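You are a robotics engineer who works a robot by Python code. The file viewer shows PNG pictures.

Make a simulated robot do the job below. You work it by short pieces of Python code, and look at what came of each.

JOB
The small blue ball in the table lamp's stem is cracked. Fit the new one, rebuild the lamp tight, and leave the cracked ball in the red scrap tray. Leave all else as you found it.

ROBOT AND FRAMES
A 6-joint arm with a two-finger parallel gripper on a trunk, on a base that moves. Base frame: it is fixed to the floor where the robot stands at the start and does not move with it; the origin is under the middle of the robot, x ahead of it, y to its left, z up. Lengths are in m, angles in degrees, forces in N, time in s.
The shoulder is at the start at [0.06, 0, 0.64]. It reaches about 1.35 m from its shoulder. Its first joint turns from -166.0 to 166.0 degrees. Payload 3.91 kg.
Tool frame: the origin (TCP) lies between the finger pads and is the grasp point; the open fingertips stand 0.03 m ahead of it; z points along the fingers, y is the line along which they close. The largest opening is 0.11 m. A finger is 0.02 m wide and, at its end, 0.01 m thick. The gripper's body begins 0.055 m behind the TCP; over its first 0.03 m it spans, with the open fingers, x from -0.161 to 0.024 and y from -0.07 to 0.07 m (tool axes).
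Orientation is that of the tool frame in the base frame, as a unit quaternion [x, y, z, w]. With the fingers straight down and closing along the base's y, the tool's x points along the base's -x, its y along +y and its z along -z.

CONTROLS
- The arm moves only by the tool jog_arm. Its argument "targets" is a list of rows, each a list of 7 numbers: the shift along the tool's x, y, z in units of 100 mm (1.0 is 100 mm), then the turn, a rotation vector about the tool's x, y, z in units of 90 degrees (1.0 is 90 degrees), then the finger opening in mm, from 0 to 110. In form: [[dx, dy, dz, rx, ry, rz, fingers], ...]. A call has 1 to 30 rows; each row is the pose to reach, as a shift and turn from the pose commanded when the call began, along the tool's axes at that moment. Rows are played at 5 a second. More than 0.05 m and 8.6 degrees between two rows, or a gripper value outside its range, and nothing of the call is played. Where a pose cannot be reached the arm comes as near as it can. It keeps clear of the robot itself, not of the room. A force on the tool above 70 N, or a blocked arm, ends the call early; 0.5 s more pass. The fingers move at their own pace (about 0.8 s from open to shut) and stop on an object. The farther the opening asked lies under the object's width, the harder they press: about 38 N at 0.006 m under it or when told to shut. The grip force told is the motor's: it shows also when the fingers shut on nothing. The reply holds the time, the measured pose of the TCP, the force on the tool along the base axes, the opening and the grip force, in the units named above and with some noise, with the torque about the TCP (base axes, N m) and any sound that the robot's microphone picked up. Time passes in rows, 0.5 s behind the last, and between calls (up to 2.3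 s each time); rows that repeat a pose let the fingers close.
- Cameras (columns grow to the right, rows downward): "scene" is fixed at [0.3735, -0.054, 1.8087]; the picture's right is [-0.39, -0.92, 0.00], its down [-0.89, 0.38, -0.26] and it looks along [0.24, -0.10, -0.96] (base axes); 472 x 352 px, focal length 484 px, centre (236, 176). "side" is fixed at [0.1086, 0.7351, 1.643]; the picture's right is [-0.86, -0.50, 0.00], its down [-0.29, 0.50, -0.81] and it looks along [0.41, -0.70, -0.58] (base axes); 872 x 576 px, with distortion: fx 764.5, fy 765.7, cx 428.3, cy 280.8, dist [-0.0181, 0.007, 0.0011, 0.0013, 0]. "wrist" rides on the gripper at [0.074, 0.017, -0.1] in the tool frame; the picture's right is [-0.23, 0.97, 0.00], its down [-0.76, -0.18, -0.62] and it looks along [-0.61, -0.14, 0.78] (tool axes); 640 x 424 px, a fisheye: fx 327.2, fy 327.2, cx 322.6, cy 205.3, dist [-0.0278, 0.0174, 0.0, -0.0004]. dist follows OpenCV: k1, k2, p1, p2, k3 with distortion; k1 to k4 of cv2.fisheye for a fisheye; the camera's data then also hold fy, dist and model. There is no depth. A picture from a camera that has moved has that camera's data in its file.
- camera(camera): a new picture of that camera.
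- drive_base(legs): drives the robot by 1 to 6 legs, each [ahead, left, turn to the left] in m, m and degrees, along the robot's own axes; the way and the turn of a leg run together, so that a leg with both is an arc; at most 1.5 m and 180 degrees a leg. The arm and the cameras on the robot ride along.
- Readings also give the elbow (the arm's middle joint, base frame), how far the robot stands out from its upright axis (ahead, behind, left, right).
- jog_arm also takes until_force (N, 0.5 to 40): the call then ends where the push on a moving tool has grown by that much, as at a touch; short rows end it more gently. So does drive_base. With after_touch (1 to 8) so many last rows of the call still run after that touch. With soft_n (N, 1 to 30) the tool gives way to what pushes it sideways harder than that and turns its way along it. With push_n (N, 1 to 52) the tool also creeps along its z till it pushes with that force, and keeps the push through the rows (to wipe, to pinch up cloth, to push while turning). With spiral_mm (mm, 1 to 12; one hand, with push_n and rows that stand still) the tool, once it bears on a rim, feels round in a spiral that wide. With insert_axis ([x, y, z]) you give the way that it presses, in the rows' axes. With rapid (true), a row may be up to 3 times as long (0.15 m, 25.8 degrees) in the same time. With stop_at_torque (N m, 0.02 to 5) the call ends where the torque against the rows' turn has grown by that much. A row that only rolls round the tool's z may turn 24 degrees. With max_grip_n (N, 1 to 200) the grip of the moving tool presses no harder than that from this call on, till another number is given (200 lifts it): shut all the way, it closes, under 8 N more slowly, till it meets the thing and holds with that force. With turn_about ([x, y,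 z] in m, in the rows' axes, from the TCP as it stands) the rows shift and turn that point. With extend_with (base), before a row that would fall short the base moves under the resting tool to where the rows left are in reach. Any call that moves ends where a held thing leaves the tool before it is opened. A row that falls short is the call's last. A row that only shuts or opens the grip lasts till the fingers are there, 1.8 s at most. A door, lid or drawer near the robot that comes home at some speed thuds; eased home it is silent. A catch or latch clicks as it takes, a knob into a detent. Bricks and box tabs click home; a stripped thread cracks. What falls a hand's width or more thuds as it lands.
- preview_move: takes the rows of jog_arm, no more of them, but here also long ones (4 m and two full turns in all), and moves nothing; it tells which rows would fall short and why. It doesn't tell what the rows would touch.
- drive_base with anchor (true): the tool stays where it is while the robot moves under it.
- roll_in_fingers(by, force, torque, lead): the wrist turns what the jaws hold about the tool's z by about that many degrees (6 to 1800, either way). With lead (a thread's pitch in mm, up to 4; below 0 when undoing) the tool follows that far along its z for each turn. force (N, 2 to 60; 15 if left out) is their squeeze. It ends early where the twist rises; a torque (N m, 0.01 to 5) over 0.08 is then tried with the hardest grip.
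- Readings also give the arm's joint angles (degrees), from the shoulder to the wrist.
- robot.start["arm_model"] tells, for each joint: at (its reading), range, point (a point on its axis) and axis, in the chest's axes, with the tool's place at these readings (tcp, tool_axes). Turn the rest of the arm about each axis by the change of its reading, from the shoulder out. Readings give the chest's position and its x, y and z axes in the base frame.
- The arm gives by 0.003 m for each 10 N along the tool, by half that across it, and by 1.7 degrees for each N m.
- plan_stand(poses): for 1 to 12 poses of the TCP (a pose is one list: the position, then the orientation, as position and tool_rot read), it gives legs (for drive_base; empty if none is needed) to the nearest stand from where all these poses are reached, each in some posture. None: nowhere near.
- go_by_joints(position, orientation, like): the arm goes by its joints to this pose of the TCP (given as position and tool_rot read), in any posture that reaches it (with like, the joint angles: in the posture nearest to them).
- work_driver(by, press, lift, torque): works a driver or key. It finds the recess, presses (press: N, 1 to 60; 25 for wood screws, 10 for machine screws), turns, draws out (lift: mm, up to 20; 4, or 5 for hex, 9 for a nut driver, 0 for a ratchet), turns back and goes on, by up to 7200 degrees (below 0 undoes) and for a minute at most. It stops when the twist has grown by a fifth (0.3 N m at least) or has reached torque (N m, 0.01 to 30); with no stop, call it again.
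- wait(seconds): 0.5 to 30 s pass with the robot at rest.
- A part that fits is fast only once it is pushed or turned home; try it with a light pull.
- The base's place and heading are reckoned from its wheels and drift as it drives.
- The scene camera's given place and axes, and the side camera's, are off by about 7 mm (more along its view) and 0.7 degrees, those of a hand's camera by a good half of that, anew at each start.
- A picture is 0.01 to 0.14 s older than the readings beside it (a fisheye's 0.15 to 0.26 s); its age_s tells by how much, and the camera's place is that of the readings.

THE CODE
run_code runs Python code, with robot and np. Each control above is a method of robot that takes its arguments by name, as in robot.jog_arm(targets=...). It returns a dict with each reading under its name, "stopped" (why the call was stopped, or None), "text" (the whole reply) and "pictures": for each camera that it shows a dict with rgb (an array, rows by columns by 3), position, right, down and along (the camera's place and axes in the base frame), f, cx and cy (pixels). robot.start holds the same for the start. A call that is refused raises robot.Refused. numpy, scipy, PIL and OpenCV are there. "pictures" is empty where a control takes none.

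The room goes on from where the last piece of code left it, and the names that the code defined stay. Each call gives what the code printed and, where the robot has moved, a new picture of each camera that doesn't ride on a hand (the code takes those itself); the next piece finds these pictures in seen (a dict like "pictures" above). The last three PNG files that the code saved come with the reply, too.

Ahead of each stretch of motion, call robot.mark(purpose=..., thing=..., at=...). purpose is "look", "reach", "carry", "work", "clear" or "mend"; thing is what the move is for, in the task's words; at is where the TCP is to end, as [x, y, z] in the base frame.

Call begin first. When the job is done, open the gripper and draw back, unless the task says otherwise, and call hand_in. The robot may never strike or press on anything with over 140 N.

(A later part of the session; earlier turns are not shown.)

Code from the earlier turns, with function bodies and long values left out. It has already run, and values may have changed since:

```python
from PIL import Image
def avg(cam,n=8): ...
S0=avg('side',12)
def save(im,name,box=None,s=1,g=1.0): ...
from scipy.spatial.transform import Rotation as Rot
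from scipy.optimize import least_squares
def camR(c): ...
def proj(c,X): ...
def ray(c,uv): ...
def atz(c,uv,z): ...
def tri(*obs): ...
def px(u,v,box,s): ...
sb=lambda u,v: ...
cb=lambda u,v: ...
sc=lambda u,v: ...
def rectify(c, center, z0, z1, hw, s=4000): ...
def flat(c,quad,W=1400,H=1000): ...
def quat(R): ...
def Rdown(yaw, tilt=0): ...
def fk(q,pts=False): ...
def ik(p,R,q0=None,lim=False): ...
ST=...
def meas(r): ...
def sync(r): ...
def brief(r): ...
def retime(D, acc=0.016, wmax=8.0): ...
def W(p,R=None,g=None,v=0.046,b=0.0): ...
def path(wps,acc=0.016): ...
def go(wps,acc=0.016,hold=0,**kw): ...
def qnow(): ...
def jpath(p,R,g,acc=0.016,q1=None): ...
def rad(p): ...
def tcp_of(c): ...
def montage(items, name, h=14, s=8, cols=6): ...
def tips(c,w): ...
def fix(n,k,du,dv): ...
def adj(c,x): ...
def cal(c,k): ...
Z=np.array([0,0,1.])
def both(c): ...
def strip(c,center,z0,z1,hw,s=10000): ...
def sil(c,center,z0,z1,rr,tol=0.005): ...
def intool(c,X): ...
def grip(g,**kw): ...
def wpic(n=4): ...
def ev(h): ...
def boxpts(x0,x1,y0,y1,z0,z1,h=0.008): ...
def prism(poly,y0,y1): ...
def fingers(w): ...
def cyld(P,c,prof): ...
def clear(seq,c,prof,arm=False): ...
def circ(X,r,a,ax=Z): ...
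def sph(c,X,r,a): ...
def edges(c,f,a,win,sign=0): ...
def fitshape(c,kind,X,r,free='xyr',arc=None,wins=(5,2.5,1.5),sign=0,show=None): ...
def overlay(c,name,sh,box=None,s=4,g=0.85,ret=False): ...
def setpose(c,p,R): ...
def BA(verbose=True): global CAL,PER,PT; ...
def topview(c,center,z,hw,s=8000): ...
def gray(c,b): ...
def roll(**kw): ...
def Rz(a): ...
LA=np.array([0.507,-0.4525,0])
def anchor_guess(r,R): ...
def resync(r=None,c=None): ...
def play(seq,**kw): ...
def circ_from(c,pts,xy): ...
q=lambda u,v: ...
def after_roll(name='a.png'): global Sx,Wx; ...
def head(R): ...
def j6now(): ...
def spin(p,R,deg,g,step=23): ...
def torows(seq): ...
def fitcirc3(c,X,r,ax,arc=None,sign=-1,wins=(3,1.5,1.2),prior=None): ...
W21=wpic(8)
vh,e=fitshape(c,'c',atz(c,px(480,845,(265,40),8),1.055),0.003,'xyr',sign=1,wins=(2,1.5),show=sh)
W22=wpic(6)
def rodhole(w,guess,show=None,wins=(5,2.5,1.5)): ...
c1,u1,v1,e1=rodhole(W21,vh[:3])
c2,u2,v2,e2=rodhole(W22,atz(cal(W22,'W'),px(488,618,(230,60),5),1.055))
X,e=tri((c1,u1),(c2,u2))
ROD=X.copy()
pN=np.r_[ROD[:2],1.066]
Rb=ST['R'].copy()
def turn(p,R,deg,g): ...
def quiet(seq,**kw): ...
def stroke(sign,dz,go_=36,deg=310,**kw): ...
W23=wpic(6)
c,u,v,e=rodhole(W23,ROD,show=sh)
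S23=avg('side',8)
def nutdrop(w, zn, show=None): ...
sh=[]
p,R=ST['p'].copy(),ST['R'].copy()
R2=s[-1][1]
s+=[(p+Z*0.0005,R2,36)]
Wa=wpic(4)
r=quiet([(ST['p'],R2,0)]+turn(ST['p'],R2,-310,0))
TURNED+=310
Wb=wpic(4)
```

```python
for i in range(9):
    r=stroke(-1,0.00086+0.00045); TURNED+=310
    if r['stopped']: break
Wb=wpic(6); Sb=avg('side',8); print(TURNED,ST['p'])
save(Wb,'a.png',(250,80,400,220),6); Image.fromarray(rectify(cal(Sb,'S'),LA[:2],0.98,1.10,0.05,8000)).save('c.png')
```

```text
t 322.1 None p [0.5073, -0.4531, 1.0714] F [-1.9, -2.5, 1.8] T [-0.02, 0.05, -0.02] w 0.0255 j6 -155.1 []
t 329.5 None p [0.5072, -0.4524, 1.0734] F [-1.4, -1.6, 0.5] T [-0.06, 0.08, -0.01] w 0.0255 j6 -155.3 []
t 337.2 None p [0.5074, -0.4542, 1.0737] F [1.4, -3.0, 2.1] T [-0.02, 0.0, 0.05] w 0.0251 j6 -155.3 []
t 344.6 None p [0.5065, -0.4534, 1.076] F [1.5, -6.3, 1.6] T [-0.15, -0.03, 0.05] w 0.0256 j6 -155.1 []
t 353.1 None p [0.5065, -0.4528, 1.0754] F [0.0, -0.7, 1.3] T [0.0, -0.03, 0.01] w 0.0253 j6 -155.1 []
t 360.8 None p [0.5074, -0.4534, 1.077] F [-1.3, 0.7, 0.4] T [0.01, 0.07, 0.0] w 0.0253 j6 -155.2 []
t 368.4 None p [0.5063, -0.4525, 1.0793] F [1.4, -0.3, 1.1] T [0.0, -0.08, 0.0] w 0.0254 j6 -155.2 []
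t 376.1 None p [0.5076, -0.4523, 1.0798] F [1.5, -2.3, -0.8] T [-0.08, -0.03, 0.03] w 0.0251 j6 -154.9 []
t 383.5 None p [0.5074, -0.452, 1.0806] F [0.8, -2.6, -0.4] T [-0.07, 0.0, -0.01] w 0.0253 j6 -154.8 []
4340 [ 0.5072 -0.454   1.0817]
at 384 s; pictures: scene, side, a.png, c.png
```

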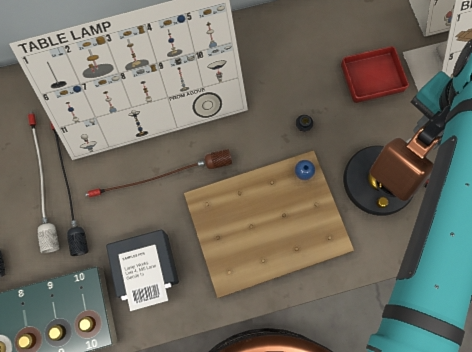

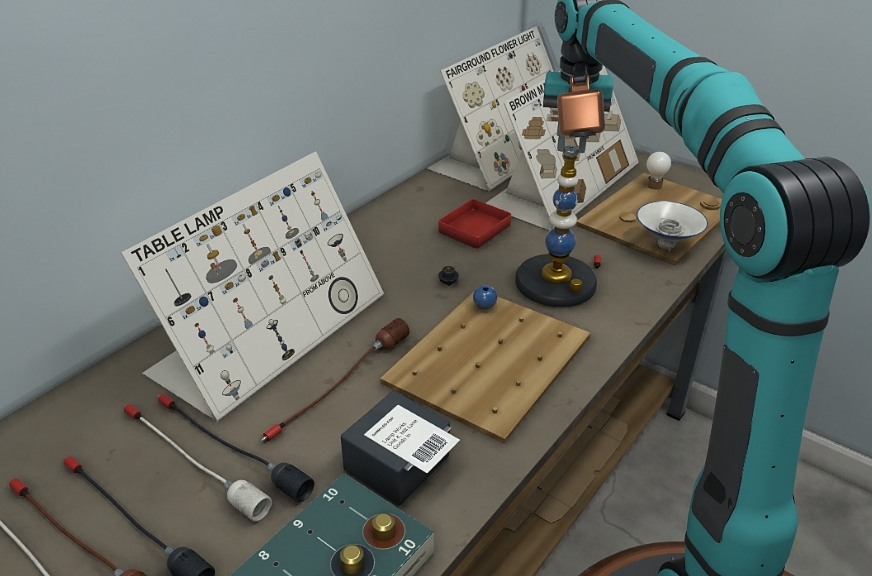

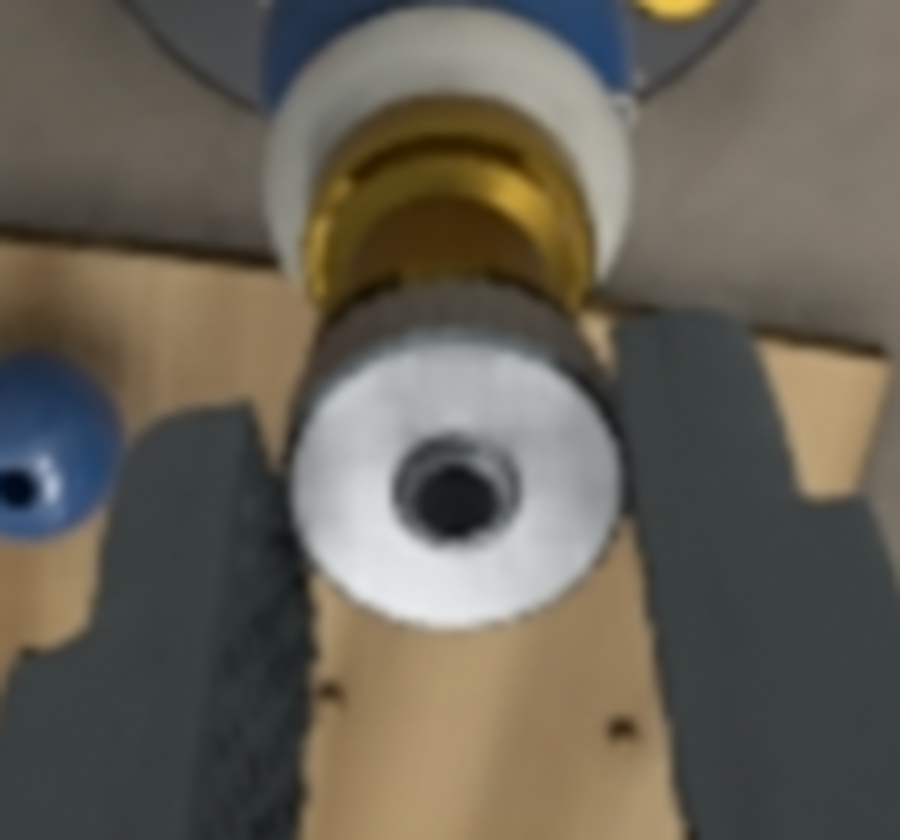

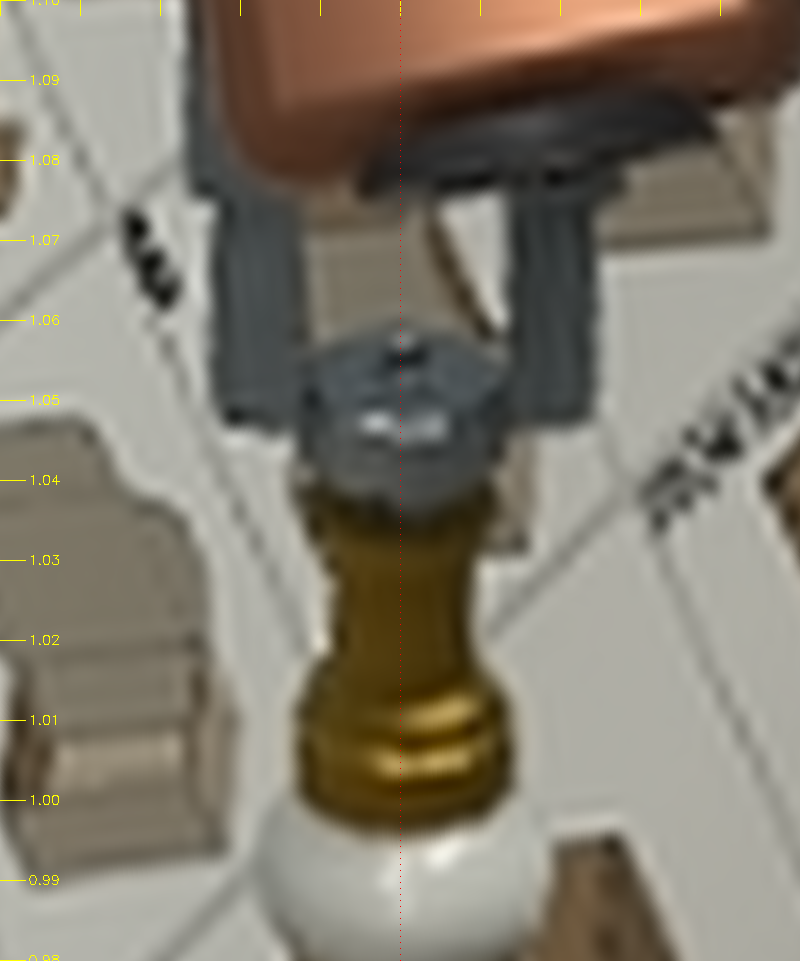

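```python
robot.mark(purpose='mend',thing='knurled nut',at=[0.5072,-0.454,1.0745])
p,R=ST['p'].copy(),ST['R'].copy(); p2=np.r_[p[:2],1.0745]
r=play([(p,R,34),((p+p2)/2,R,34),(p2,R,34),(p2,R,34),(p2,R,0)])
Wb=wpic(5); sh=[]; c=cal(Wb,'W')
vn,e=fitshape(c,'c',np.r_[ROD[:2],1.053],0.0126,'xyz',wins=(5,2,1.5),show=sh); print(vn,e,intool(Wb,vn[:3]))
robot.mark(purpose='carry',thing='knurled nut',at=[0.511,-0.297,0.803])
r=go([W(p2+Z*0.02,v=0.005)],until_force=6,hold=2)
Wc=wpic(5); c=cal(Wc,'W')
vn,e=fitshape(c,'c',ST['p']-Z*0.0215,0.0126,'xyz',wins=(5,2,1.5),show=sh); print(vn,e,intool(Wc,vn[:3]))
save(Wc,'a.png',(250,60,400,220),6); Sb=avg('side',8); Image.fromarray(rectify(cal(Sb,'S'),LA[:2],0.98,1.10,0.05,8000)).save('c.png')
```

```text
t 385.7 stop: None | p [ 0.5069 -0.4529  1.074 ] dp mm [-0.3  1.1 -0.5] dR [ 0.09 -0.07  0.05] | F [0.8, -1.8, -0.1] T [-0.04, -0.02, 0.0] | w 0.0257 17.3 | q [45.4, 3.9, 0.0, 85.4, 0.0, 90.7, -155.1]
    ['mean force: [0.35, -0.33, -0.07]', "joints allow a turn about the tool's z of: [320.0, -10.0]"]
[ 0.5068 -0.4525  1.0528  0.0126] 0.19 [-0.0015 -0.0001  0.0217]
t 387.2 stop: None | p [ 0.5074 -0.4531  1.0951] dp mm [0.2 0.9 0.6] dR [ 0.09 -0.07  0.05] | F [-0.1, 0.0, -0.6] T [0.0, -0.01, 0.01] | w 0.0257 17.3 | q [45.5, 4.2, 0.0, 82.9, 0.1, 92.9, -155.2]
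    ['mean force: [-0.03, -0.19, 0.14]', "joints allow a turn about the tool's z of: [320.0, -10.0]"]
[ 0.5068 -0.4525  1.0728  0.0126] 0.19 [-0.0015 -0.0001  0.0217]
at 387 s; pictures: scene, side, a.png, c.png
```

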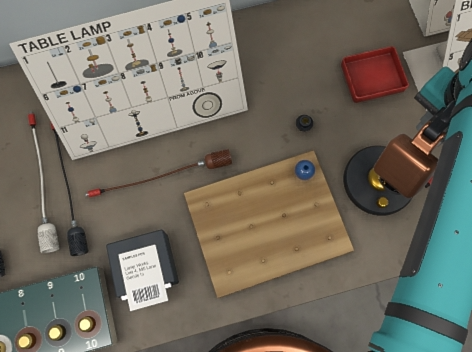

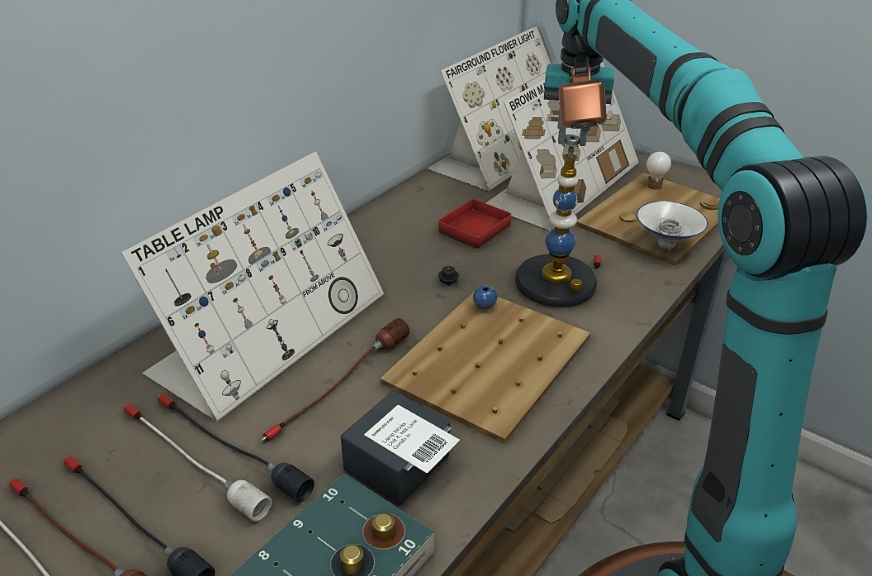

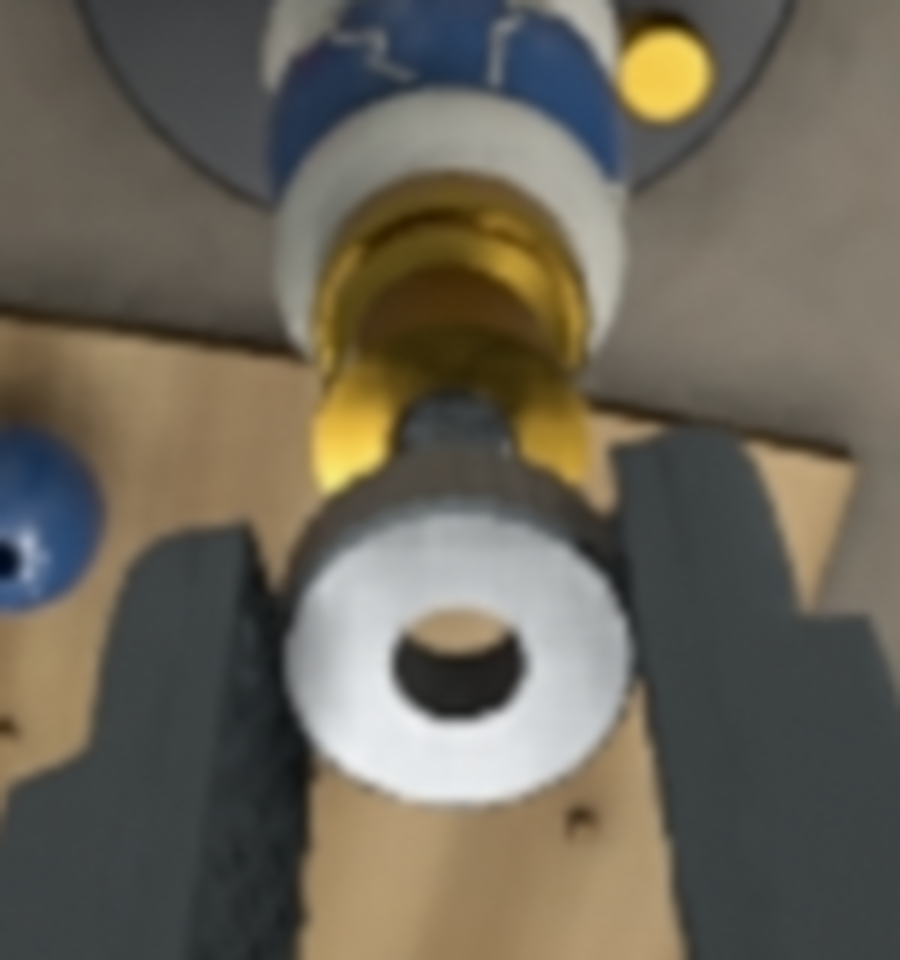

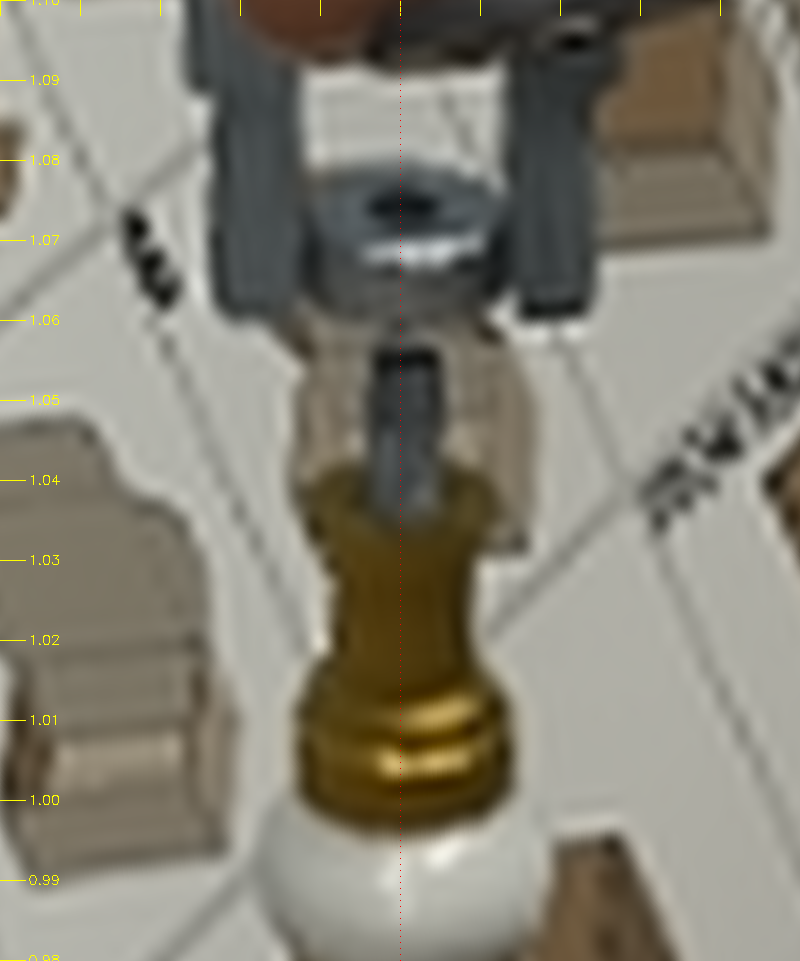

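```python
STK=[(0.762,0.785,0.08),(0.785,0.83,0.03),(0.83,0.925,0.028),(0.925,0.975,0.022),(0.975,1.002,0.0185),(1.002,1.039,0.0135),(1.039,1.057,0.005)]
PG={i:PT['peg%d'%i].copy() for i in range(12) if i!=3}
NUT_OFF=dict(p=ST['p'].copy(),R=ST['R'].copy())
g=PG[10]; Rp=Rdown(70)
wp=[W([0.505,-0.45,1.115],v=0.03,b=0.012),W([0.455,-0.27,1.07],Rdown(85),b=0.07),W([g[0],g[1],0.93],Rp,b=0.04),W([g[0],g[1],0.85])]
s=path(wp); print(len(s)); print(clear([(a,b,26) for a,b,_ in s],LA,STK,True)); pv=robot.preview_move(targets=torows(s))['text']; print(pv)
robot.mark(purpose='carry',thing='knurled nut',at=[float(g[0]),float(g[1]),0.803])
r=play(s+[s[-1]]*3)
W24=wpic(8); S24=avg('side',8); print(W24['rep'][0]-ST['p']); c=cal(W24,'W')
overlay(c,'a.png',[(proj(c,circ(x,0.0037,np.linspace(0,6.28,12))),None) for x in PG.values()],box=(0,0,640,300),s=2.5)
```

```text
15
[[ 99 111 107 104 114 120 123 128 133 143 150 152 152 147 146]
 [ 16  27  28  47  80 114 143 164 175 183 186 172 158 151 149]
 [384 396 392 384 374 363 345 317 282 248 220 191 161 140 133]
 [191 202 200 197 200 208 212 209 201 196 192 186 179 176 175]]
every row is in reach
t 390.9 stop: None | p [ 0.4392 -0.2123  0.8508] dp mm [-0.4  3.2  0.8] dR [0.03 0.16 0.3 ] | F [-0.7, 0.5, 0.2] T [0.03, 0.0, 0.02] | w 0.0257 17.7 | q [29.3, -13.0, 0.0, 125.9, -0.1, 67.0, -99.5]
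    ['mean force: [0.28, 0.21, -0.52]', "joints allow a turn about the tool's z of: [270.0, -70.0]"]
[-0.0002  0.0035  0.0007]
at 391 s; pictures: scene, side, a.png
```

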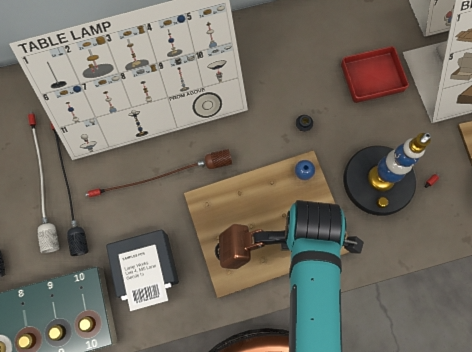

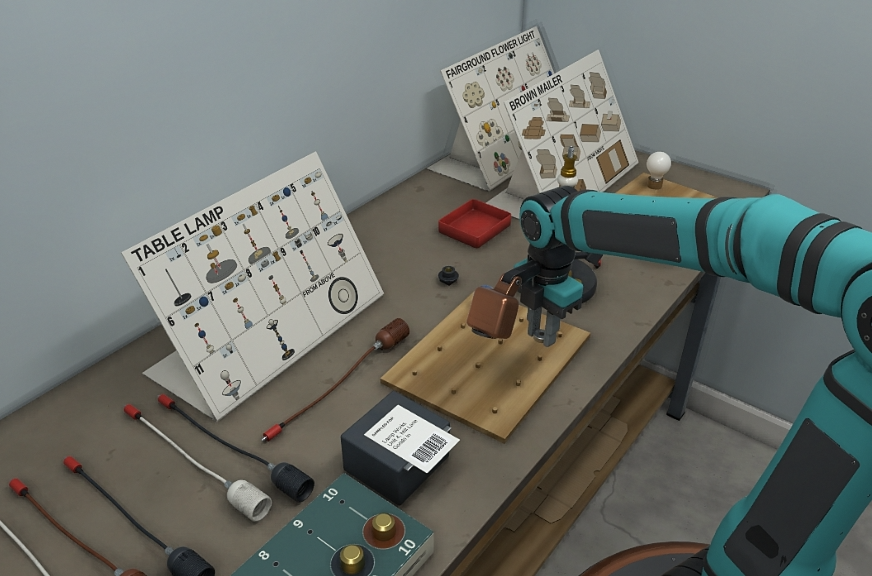

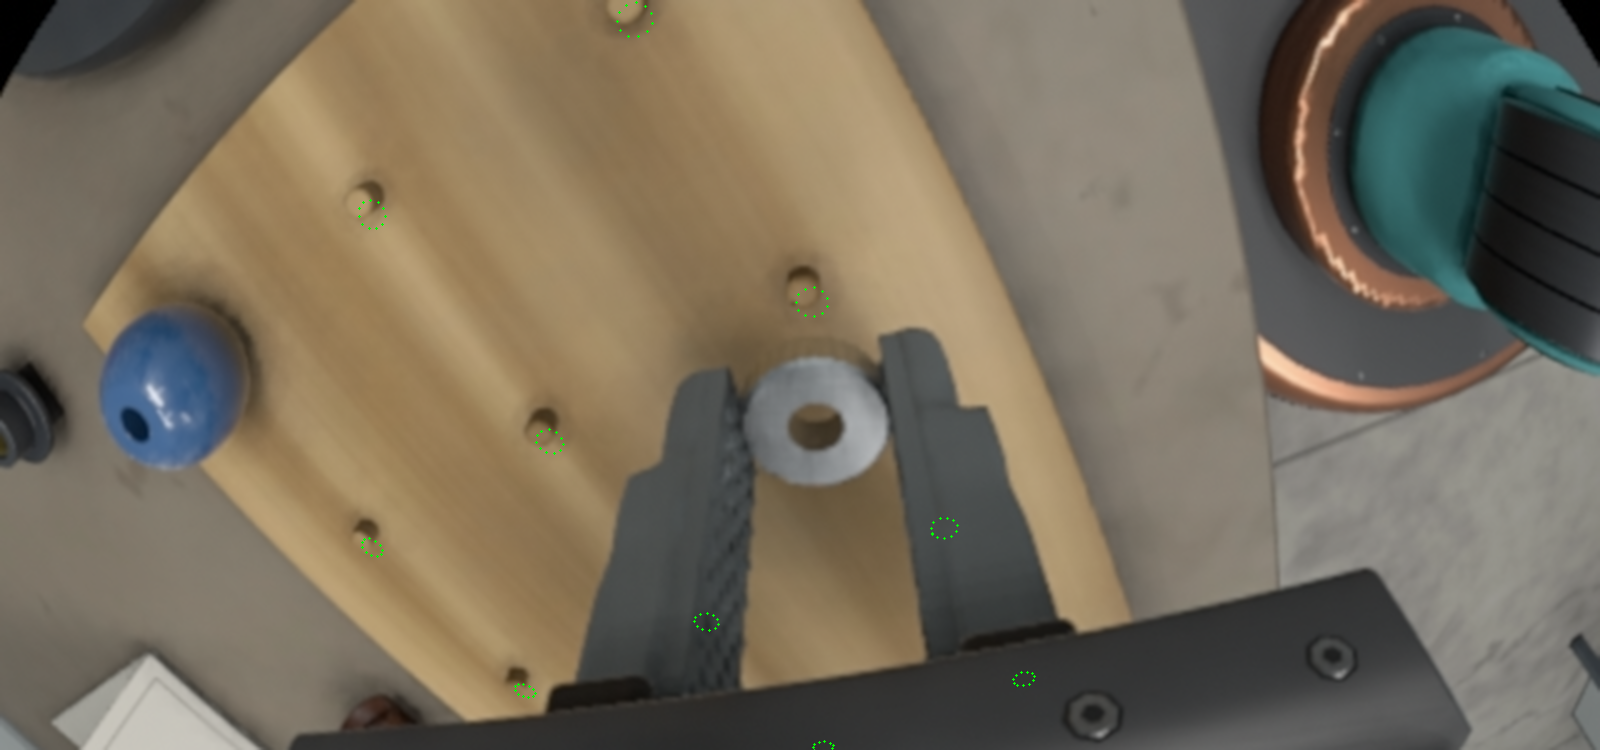

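```python
q=lambda u,v: px(u,v,(0,0),2.5)
pk={'peg10':q(802,291),'peg6':q(540,432),'peg7':q(360,203),'peg11':q(623,9),'peg2':q(363,540),'peg1':q(515,686),'b1_br':q(83,325),'ball':q(173.5,386)}
montage([(W24,uv,n) for n,uv in pk.items() if n!='ball'],'a.png',h=14,s=8,cols=4)
sh=[]; vb,e=fitshape(c,'s',atz(c,pk['ball'],0.7935),0.022,'xyr',wins=(3,1.5),show=sh); print(vb,e)
g=atz(c,q(135,424),0.8145); vh,e=fitshape(c,'c',g,0.0052,'xyr',sign=1,wins=(2,1.5),show=sh); print(vh,e)
overlay(c,'b.png',sh,s=8)
```

```text
[ 0.5884 -0.3067  0.7935  0.0221] 0.17
[ 0.5848 -0.3062  0.8145  0.0051] 0.11
at 391 s; pictures: a.png, b.png
```

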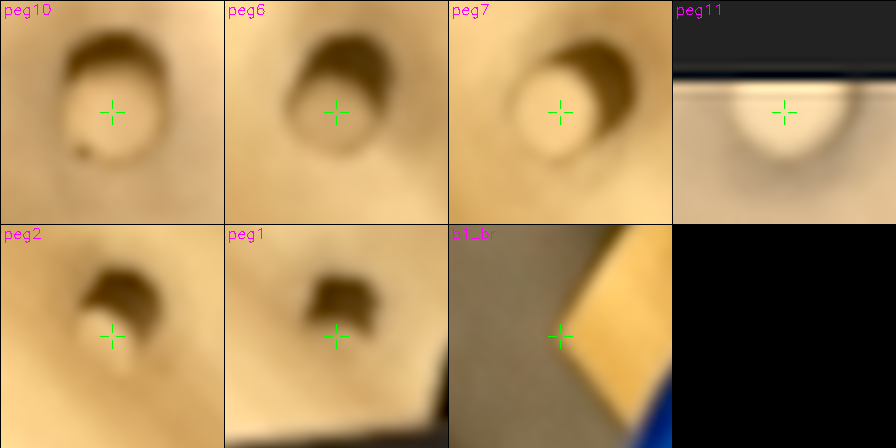

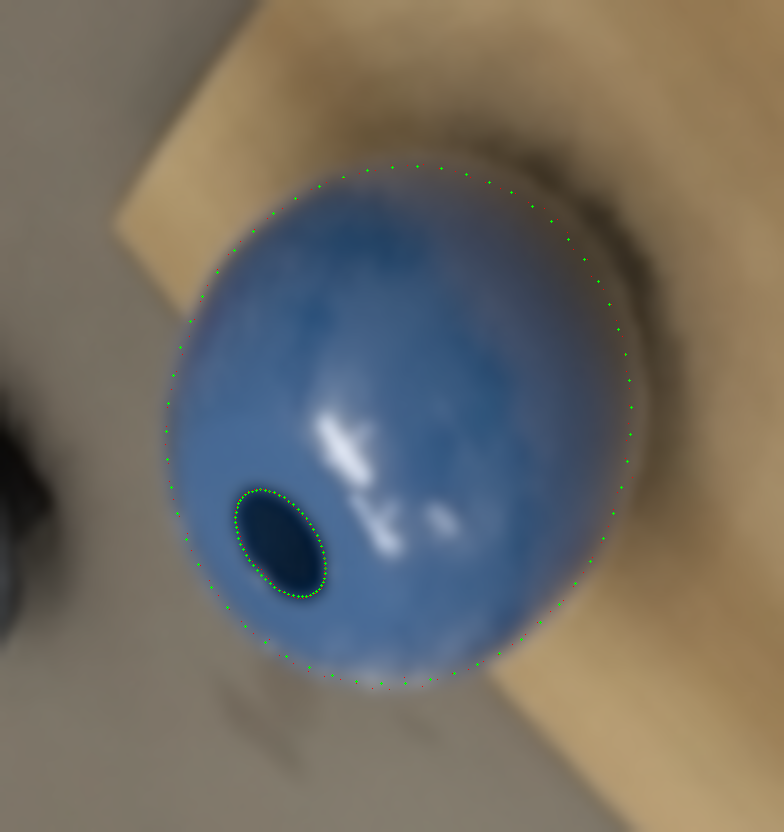

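```python
for n,d in dict(peg10=(.2,.2),peg6=(-.2,.4),peg7=(-.7,.1),peg11=(.5,-1.3),peg2=(-.6,.3),peg1=(0,.8),b1_br=(-.2,-.6)).items(): pk[n]=pk[n]+d
pk['ball']=proj(c,vb[:3])
# regular grid through the adjusted pegs
ids=[i for i in range(12) if i!=3]; A_=np.array([[1,i//4,i%4] for i in ids],float); G_=np.linalg.lstsq(A_,np.array([PT['peg%d'%i] for i in ids]),rcond=None)[0]
zp=G_[0,2]+G_[1,2]+1.5*G_[2,2]; PG={i:np.r_[(np.array([1,i//4,i%4])@G_)[:2],zp] for i in range(12)}; print(G_,zp,PG[3],PT['ball'],PT['b1_br'])
def pnp(w,obs,sr=0.15):
    p0_,R0_=tcp_of(w)
    def f(x):
        d=dict(w); setpose(d,p0_+x[:3],Rot.from_rotvec(x[3:]).as_matrix()@R0_); d=cal(d,'W')
        return np.r_[np.concatenate([(proj(d,X)-uv)/0.4 for X,uv in obs]),x[:3]/0.005,np.degrees(x[3:])/sr]
    s=least_squares(f,np.zeros(6),x_scale=0.001); print('pnp d',np.round(s.x[:3]*1000,1),np.round(np.degrees(s.x[3:]),2),'res',np.round(s.fun[:-6]*0.4,1))
    return p0_+s.x[:3],Rot.from_rotvec(s.x[3:]).as_matrix()@R0_
obs=[(PG[int(n[3:])],uv) for n,uv in pk.items() if n[:3]=='peg']+[(PT['b1_br'],pk['b1_br'])]
p,R=pnp(W24,obs,0.25)
d=dict(W24); setpose(d,p,R); d=cal(d,'W'); print('peg10 seen',atz(d,pk['peg10'],zp),PG[10],'ball',atz(d,pk['ball'],0.7925))
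vn,e=fitshape(cal(W24,'W'),'c',ST['p']-Z*0.0205,0.0126,'xyr',wins=(4,2,1.5)); print(vn,e,intool(W24,vn[:3]))
```

```text
[[ 0.6057 -0.0761  0.7776]
 [-0.0774  0.0058  0.0001]
 [-0.0057 -0.0754  0.    ]] 0.7776414881012663 [ 0.5886 -0.3023  0.7776] [ 0.5883 -0.3027  0.7943] [ 0.6267 -0.3467  0.7716]
pnp d [ 0.1  4.1 -0.7] [-0.25  0.16  0.11] res [ 0.2  0.1 -0.1  0.   0.4  0.1 -0.5  0.   0.2  0.   0.2 -0.2 -0.5 -0.3]
peg10 seen [ 0.4396 -0.2154  0.7776] [ 0.4396 -0.2153  0.7776] ball [ 0.5888 -0.3027  0.7925]
[ 0.4399 -0.2147  0.8295  0.0125] 0.17 [-0.0009  0.      0.0205]
at 391 s; pictures: none, as the robot has not moved
```

```python
BOFF=atz(cal(W24,'W'),pk['peg10'],zp+0.0003)-PG[10]; BOFF[2]=0; print(BOFF)
ZB=0.7717
nt=np.array([-0.0009,0,0.0205])
pt=PG[10]+BOFF-ST['R']@nt; pt[2]=ZB+0.0318
r=go([W(pt+Z*0.028,b=0.008,v=0.02),W(pt+Z*0.011,v=0.015)])
r=go([W(pt,v=0.004)],until_force=3,hold=2)
Wd=wpic(4); save(Wd,'a.png',(230,60,420,240),5)
```

```text
[ 0.0002 -0.0038  0.    ]
t 392.2 stop: None | p [ 0.439  -0.2174  0.8151] dp mm [-0.5  2.5  0.6] dR [0.03 0.16 0.3 ] | F [0.5, -0.5, -0.3] T [-0.03, -0.02, -0.01] | w 0.0257 17.9 | q [29.9, -11.5, 0.0, 128.6, -0.1, 62.9, -100.1]
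    ["joints allow a turn about the tool's z of: [270.0, -70.0]"]
t 393.5 stop: stopped in row 4: the force on the tool changed by as much as was asked; the commanded pose now lies on the row's line, as far along as the tool got | p [ 0.4391 -0.2182  0.8083] dp mm [-0.4  1.7  4.8] dR [0.03 0.16 0.3 ] | F [0.7, 0.1, -0.2] T [0.0, 0.02, -0.03] | w 0.0257 17.5 | q [29.9, -11.2, 0.0, 129.0, -0.1, 62.2, -100.1]
    ["joints allow a turn about the tool's z of: [270.0, -70.0]", "stopped in row 4: the force on the tool changed by as much as was asked; the commanded pose now lies on the row's line, as far along as the tool got"]
at 394 s; pictures: scene, side, a.png
```

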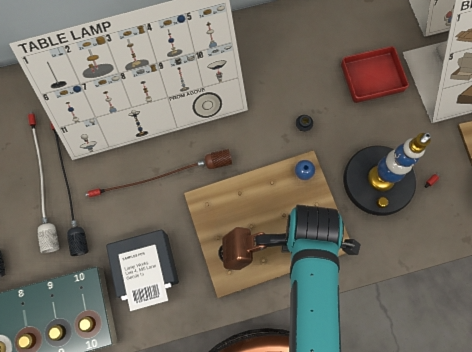

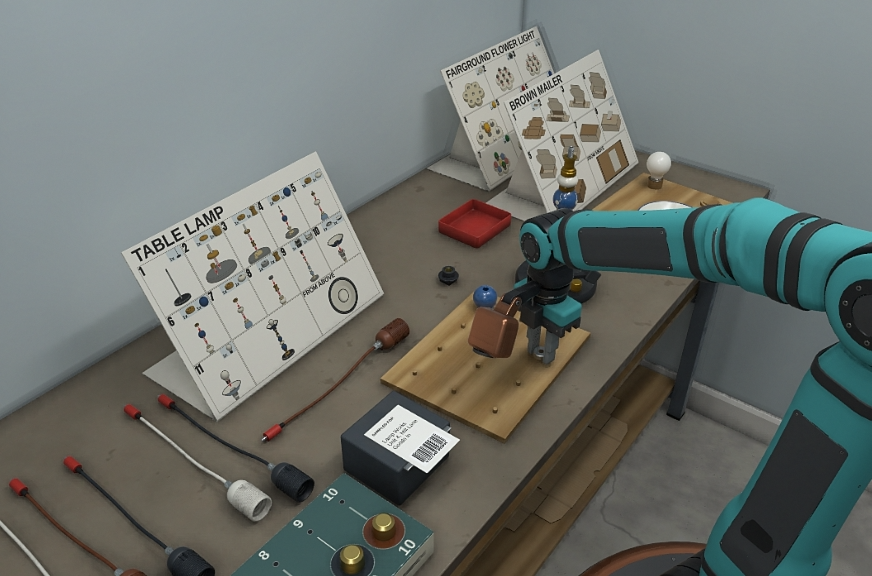

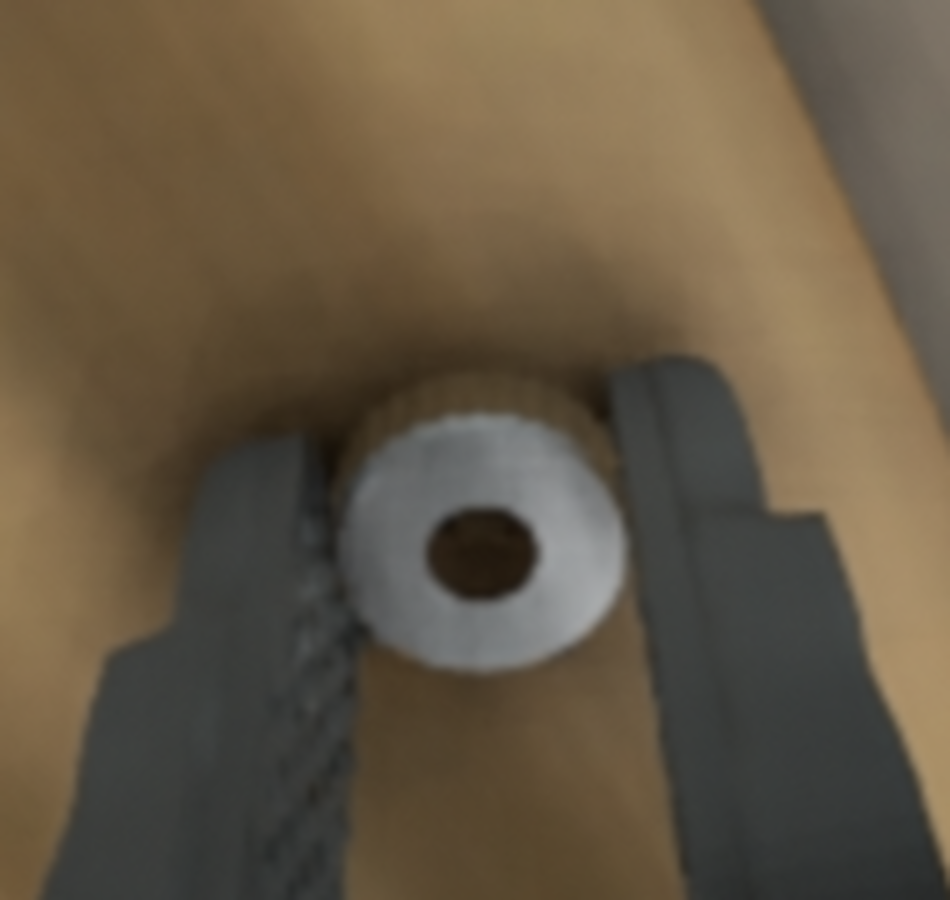

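```python
Wd=wpic(8); d=dict(Wd); setpose(d,ST['p']-BOFF,ST['R']); c=cal(d,'W'); print(ST['p'],Wd['rep'][0])
names=[i for i in PG if i!=3 and 10<proj(c,PG[i])[0]<630 and 5<proj(c,PG[i])[1]<270]
montage([(c,proj(c,PG[i]),'%d'%i) for i in names]+[(c,proj(c,PT['b1_br']),'br')],'a.png',h=16,s=8,cols=4)
save(Wd,'b.png',(0,0,640,300),2.5,0.7)
vb,e=fitshape(c,'s',[0.5888,-0.3027,0.7925],0.022,'xyr',wins=(4,2,1.5)); print(vb,e)
```

```text
[ 0.4395 -0.2199  0.8083] [ 0.4398 -0.2163  0.8096]
[ 0.5901 -0.3028  0.7925  0.0232] 0.4
at 394 s; pictures: a.png, b.png
```

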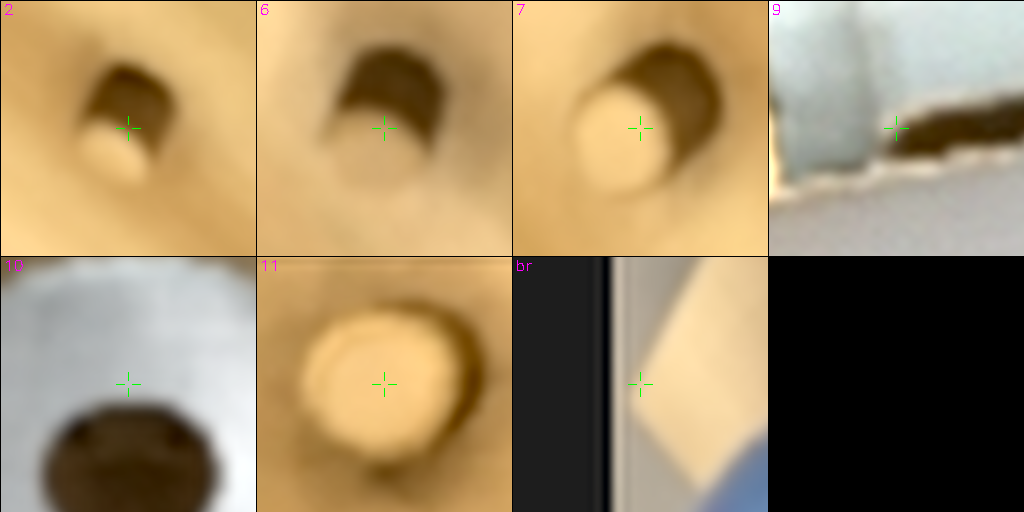

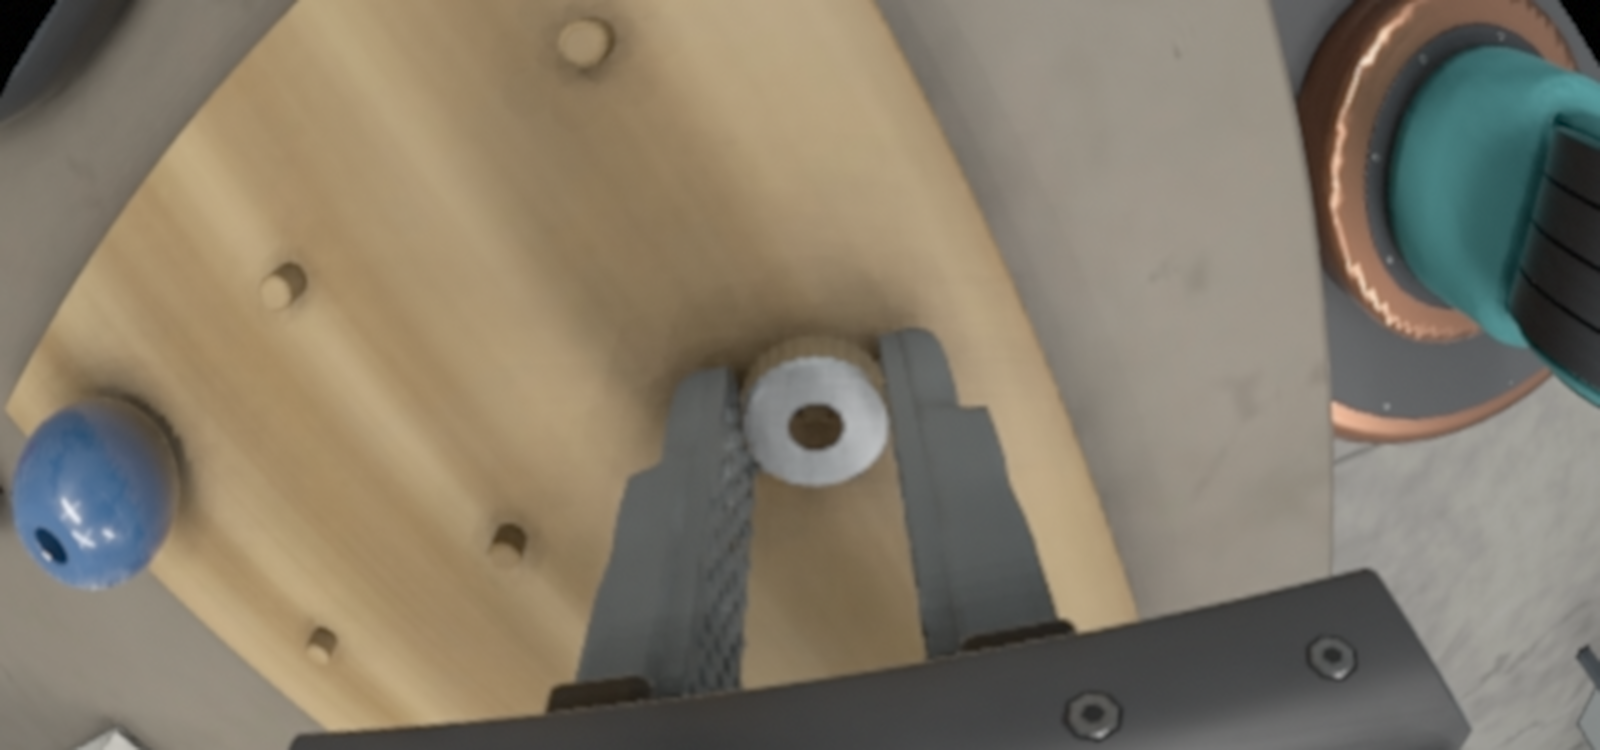

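```python
obs=[(PG[i],proj(c,PG[i])+dd) for i,dd in {2:(-1.6,3.0),6:(-0.8,2.8),7:(-2.3,1.5),11:(-0.7,0)}.items()]+[(PT['b1_br'],proj(c,PT['b1_br'])+(-1.2,1.5))]
for sr in (0.1,0.25,0.6):
    p,R=pnp(d,obs,sr); print(p,'nut bottom',p+R@np.array([-0.0009,0,0.0315]),'peg',PG[10])
print(fitshape(cal(Wd,'W'),'c',ST['p']-Z*0.0205,0.0126,'xyr',wins=(4,2,1.5)))
Sd=avg('side',10); Image.fromarray(np.hstack([rectify(cal(x,'S'),PG[10][:2],0.75,0.83,0.04,8000) for x in (S0,Sd)])).save('a.png')
```

```text
pnp d [ 0.4  0.  -2.6] [-0.09 -0.01  0.  ] res [ 0.5 -0.5  0.   0.   0.2  0.2 -0.1  0.  -0.7  0.1]
[ 0.4397 -0.2161  0.8057] nut bottom [ 0.44   -0.2153  0.7742] peg [ 0.4396 -0.2153  0.7776]
pnp d [ 0.4  0.2 -2.7] [-0.28  0.03 -0.02] res [ 0.4 -0.3 -0.1  0.2  0.2  0.1 -0.1 -0.  -0.5 -0. ]
[ 0.4397 -0.216   0.8056] nut bottom [ 0.44   -0.2153  0.7741] peg [ 0.4396 -0.2153  0.7776]
pnp d [ 0.4  0.3 -2.6] [-0.43  0.11 -0.03] res [ 0.3 -0.1 -0.2  0.2  0.3 -0.  -0.2 -0.  -0.4 -0.1]
[ 0.4396 -0.2159  0.8057] nut bottom [ 0.4399 -0.2153  0.7742] peg [ 0.4396 -0.2153  0.7776]
(array([ 0.4398, -0.2191,  0.7878,  0.0126]), 0.17)
at 394 s; pictures: a.png
```

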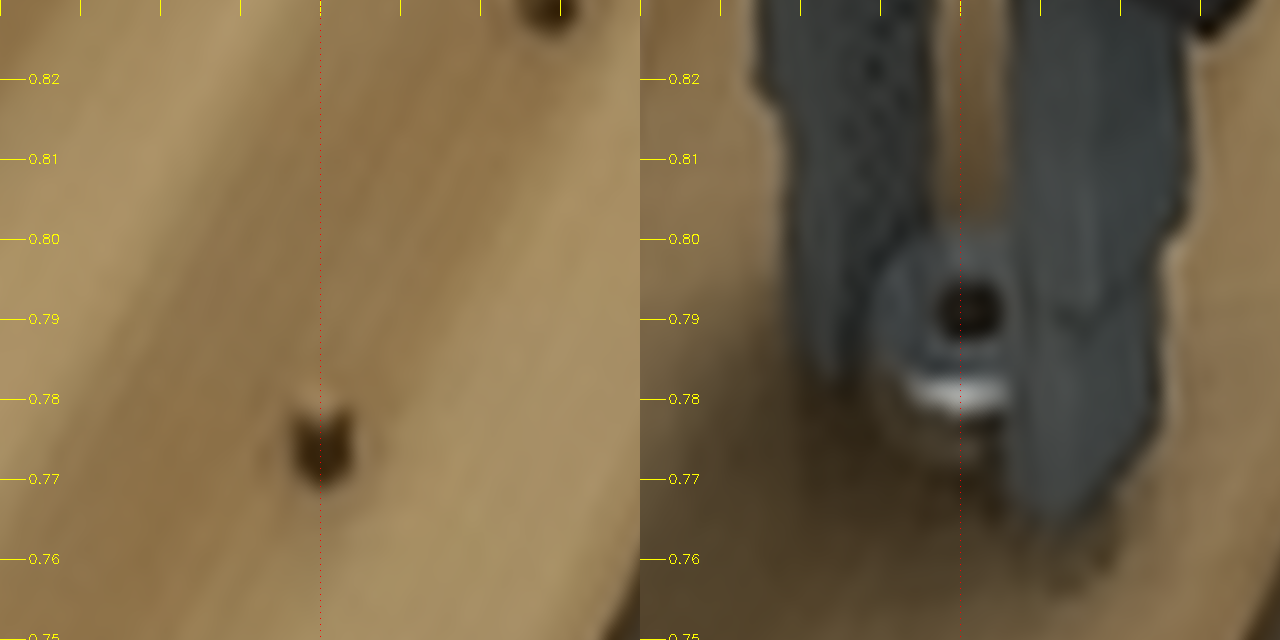

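```python
r=go([W(ST['p']-Z*0.002,v=0.001)],hold=2)
We=wpic(6); d=dict(We); setpose(d,ST['p']-BOFF,ST['R']); c=cal(d,'W')
montage([(c,proj(c,PG[i]),'%d'%i) for i in (2,6,7,11)]+[(c,proj(c,PT['b1_br']),'br')],'a.png',h=16,s=8,cols=5)
```

```text
t 394.6 stop: None | p [ 0.4396 -0.2184  0.8094] dp mm [0.1 1.5 3.1] dR [0.09 0.07 0.3 ] | F [1.5, 2.6, 3.7] T [0.09, -0.05, 0.0] | w 0.0257 17.2 | q [30.0, -11.1, 0.0, 129.0, 0.1, 62.1, -100.3]
    ['mean force: [1.05, 2.56, 2.64]', "joints allow a turn about the tool's z of: [270.0, -70.0]"]
at 395 s; pictures: scene, side, a.png
```

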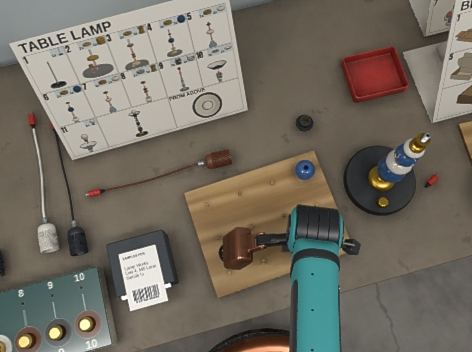

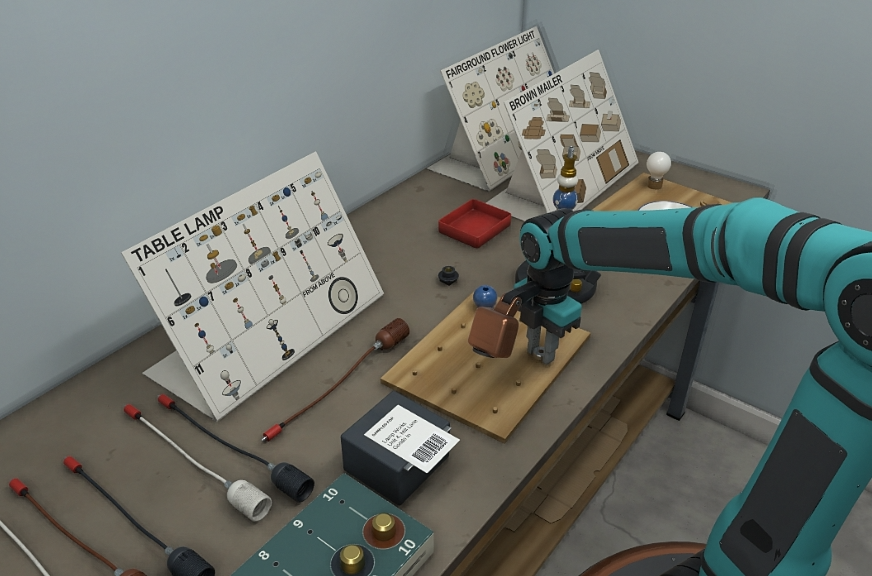

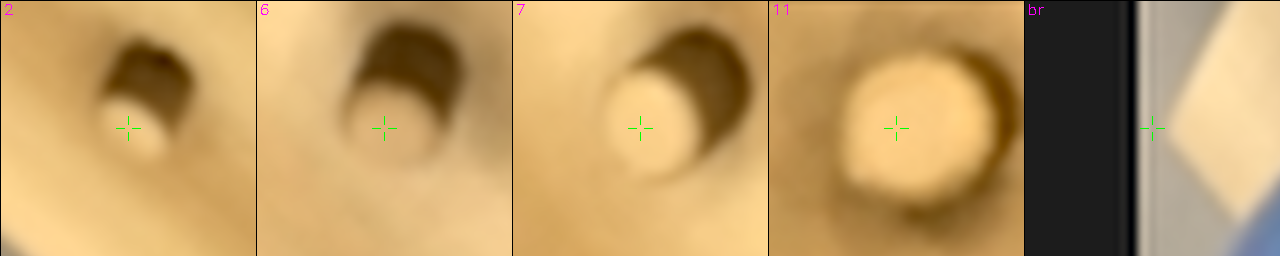

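```python
p=ST['p']+np.array([0.0003,0.001,0])
r=play([(p,ST['R'],0),(p-Z*0.001,ST['R'],0),(p-Z*0.002,ST['R'],0),(p-Z*0.002,ST['R'],0),(p-Z*0.002,ST['R'],0),(p-Z*0.002,ST['R'],0)])
We=wpic(6); d=dict(We); setpose(d,ST['p']-BOFF,ST['R']); c=cal(d,'W'); print(We['rep'][0])
montage([(c,proj(c,PG[i]),'%d'%i) for i in (2,6,7,11)]+[(c,proj(c,PT['b1_br']),'br')],'a.png',h=16,s=8,cols=5)
Se=avg('side',10); Image.fromarray(np.hstack([rectify(cal(x,'S'),PG[10][:2],0.75,0.83,0.04,8000) for x in (Sd,Se)])).save('b.png')
```

```text
t 395.9 stop: None | p [ 0.4384 -0.2177  0.8049] dp mm [-1.4  1.2  0.6] dR [-0.07  0.09  0.21] | F [-0.4, -0.4, -1.4] T [0.01, 0.0, 0.03] | w 0.0257 17.1 | q [29.8, -11.0, 0.0, 129.3, -0.1, 61.7, -100.0]
    ['mean force: [0.05, -0.29, 0.09]', "joints allow a turn about the tool's z of: [270.0, -70.0]"]
[ 0.4399 -0.2175  0.8053]
at 396 s; pictures: scene, side, a.png, b.png
```

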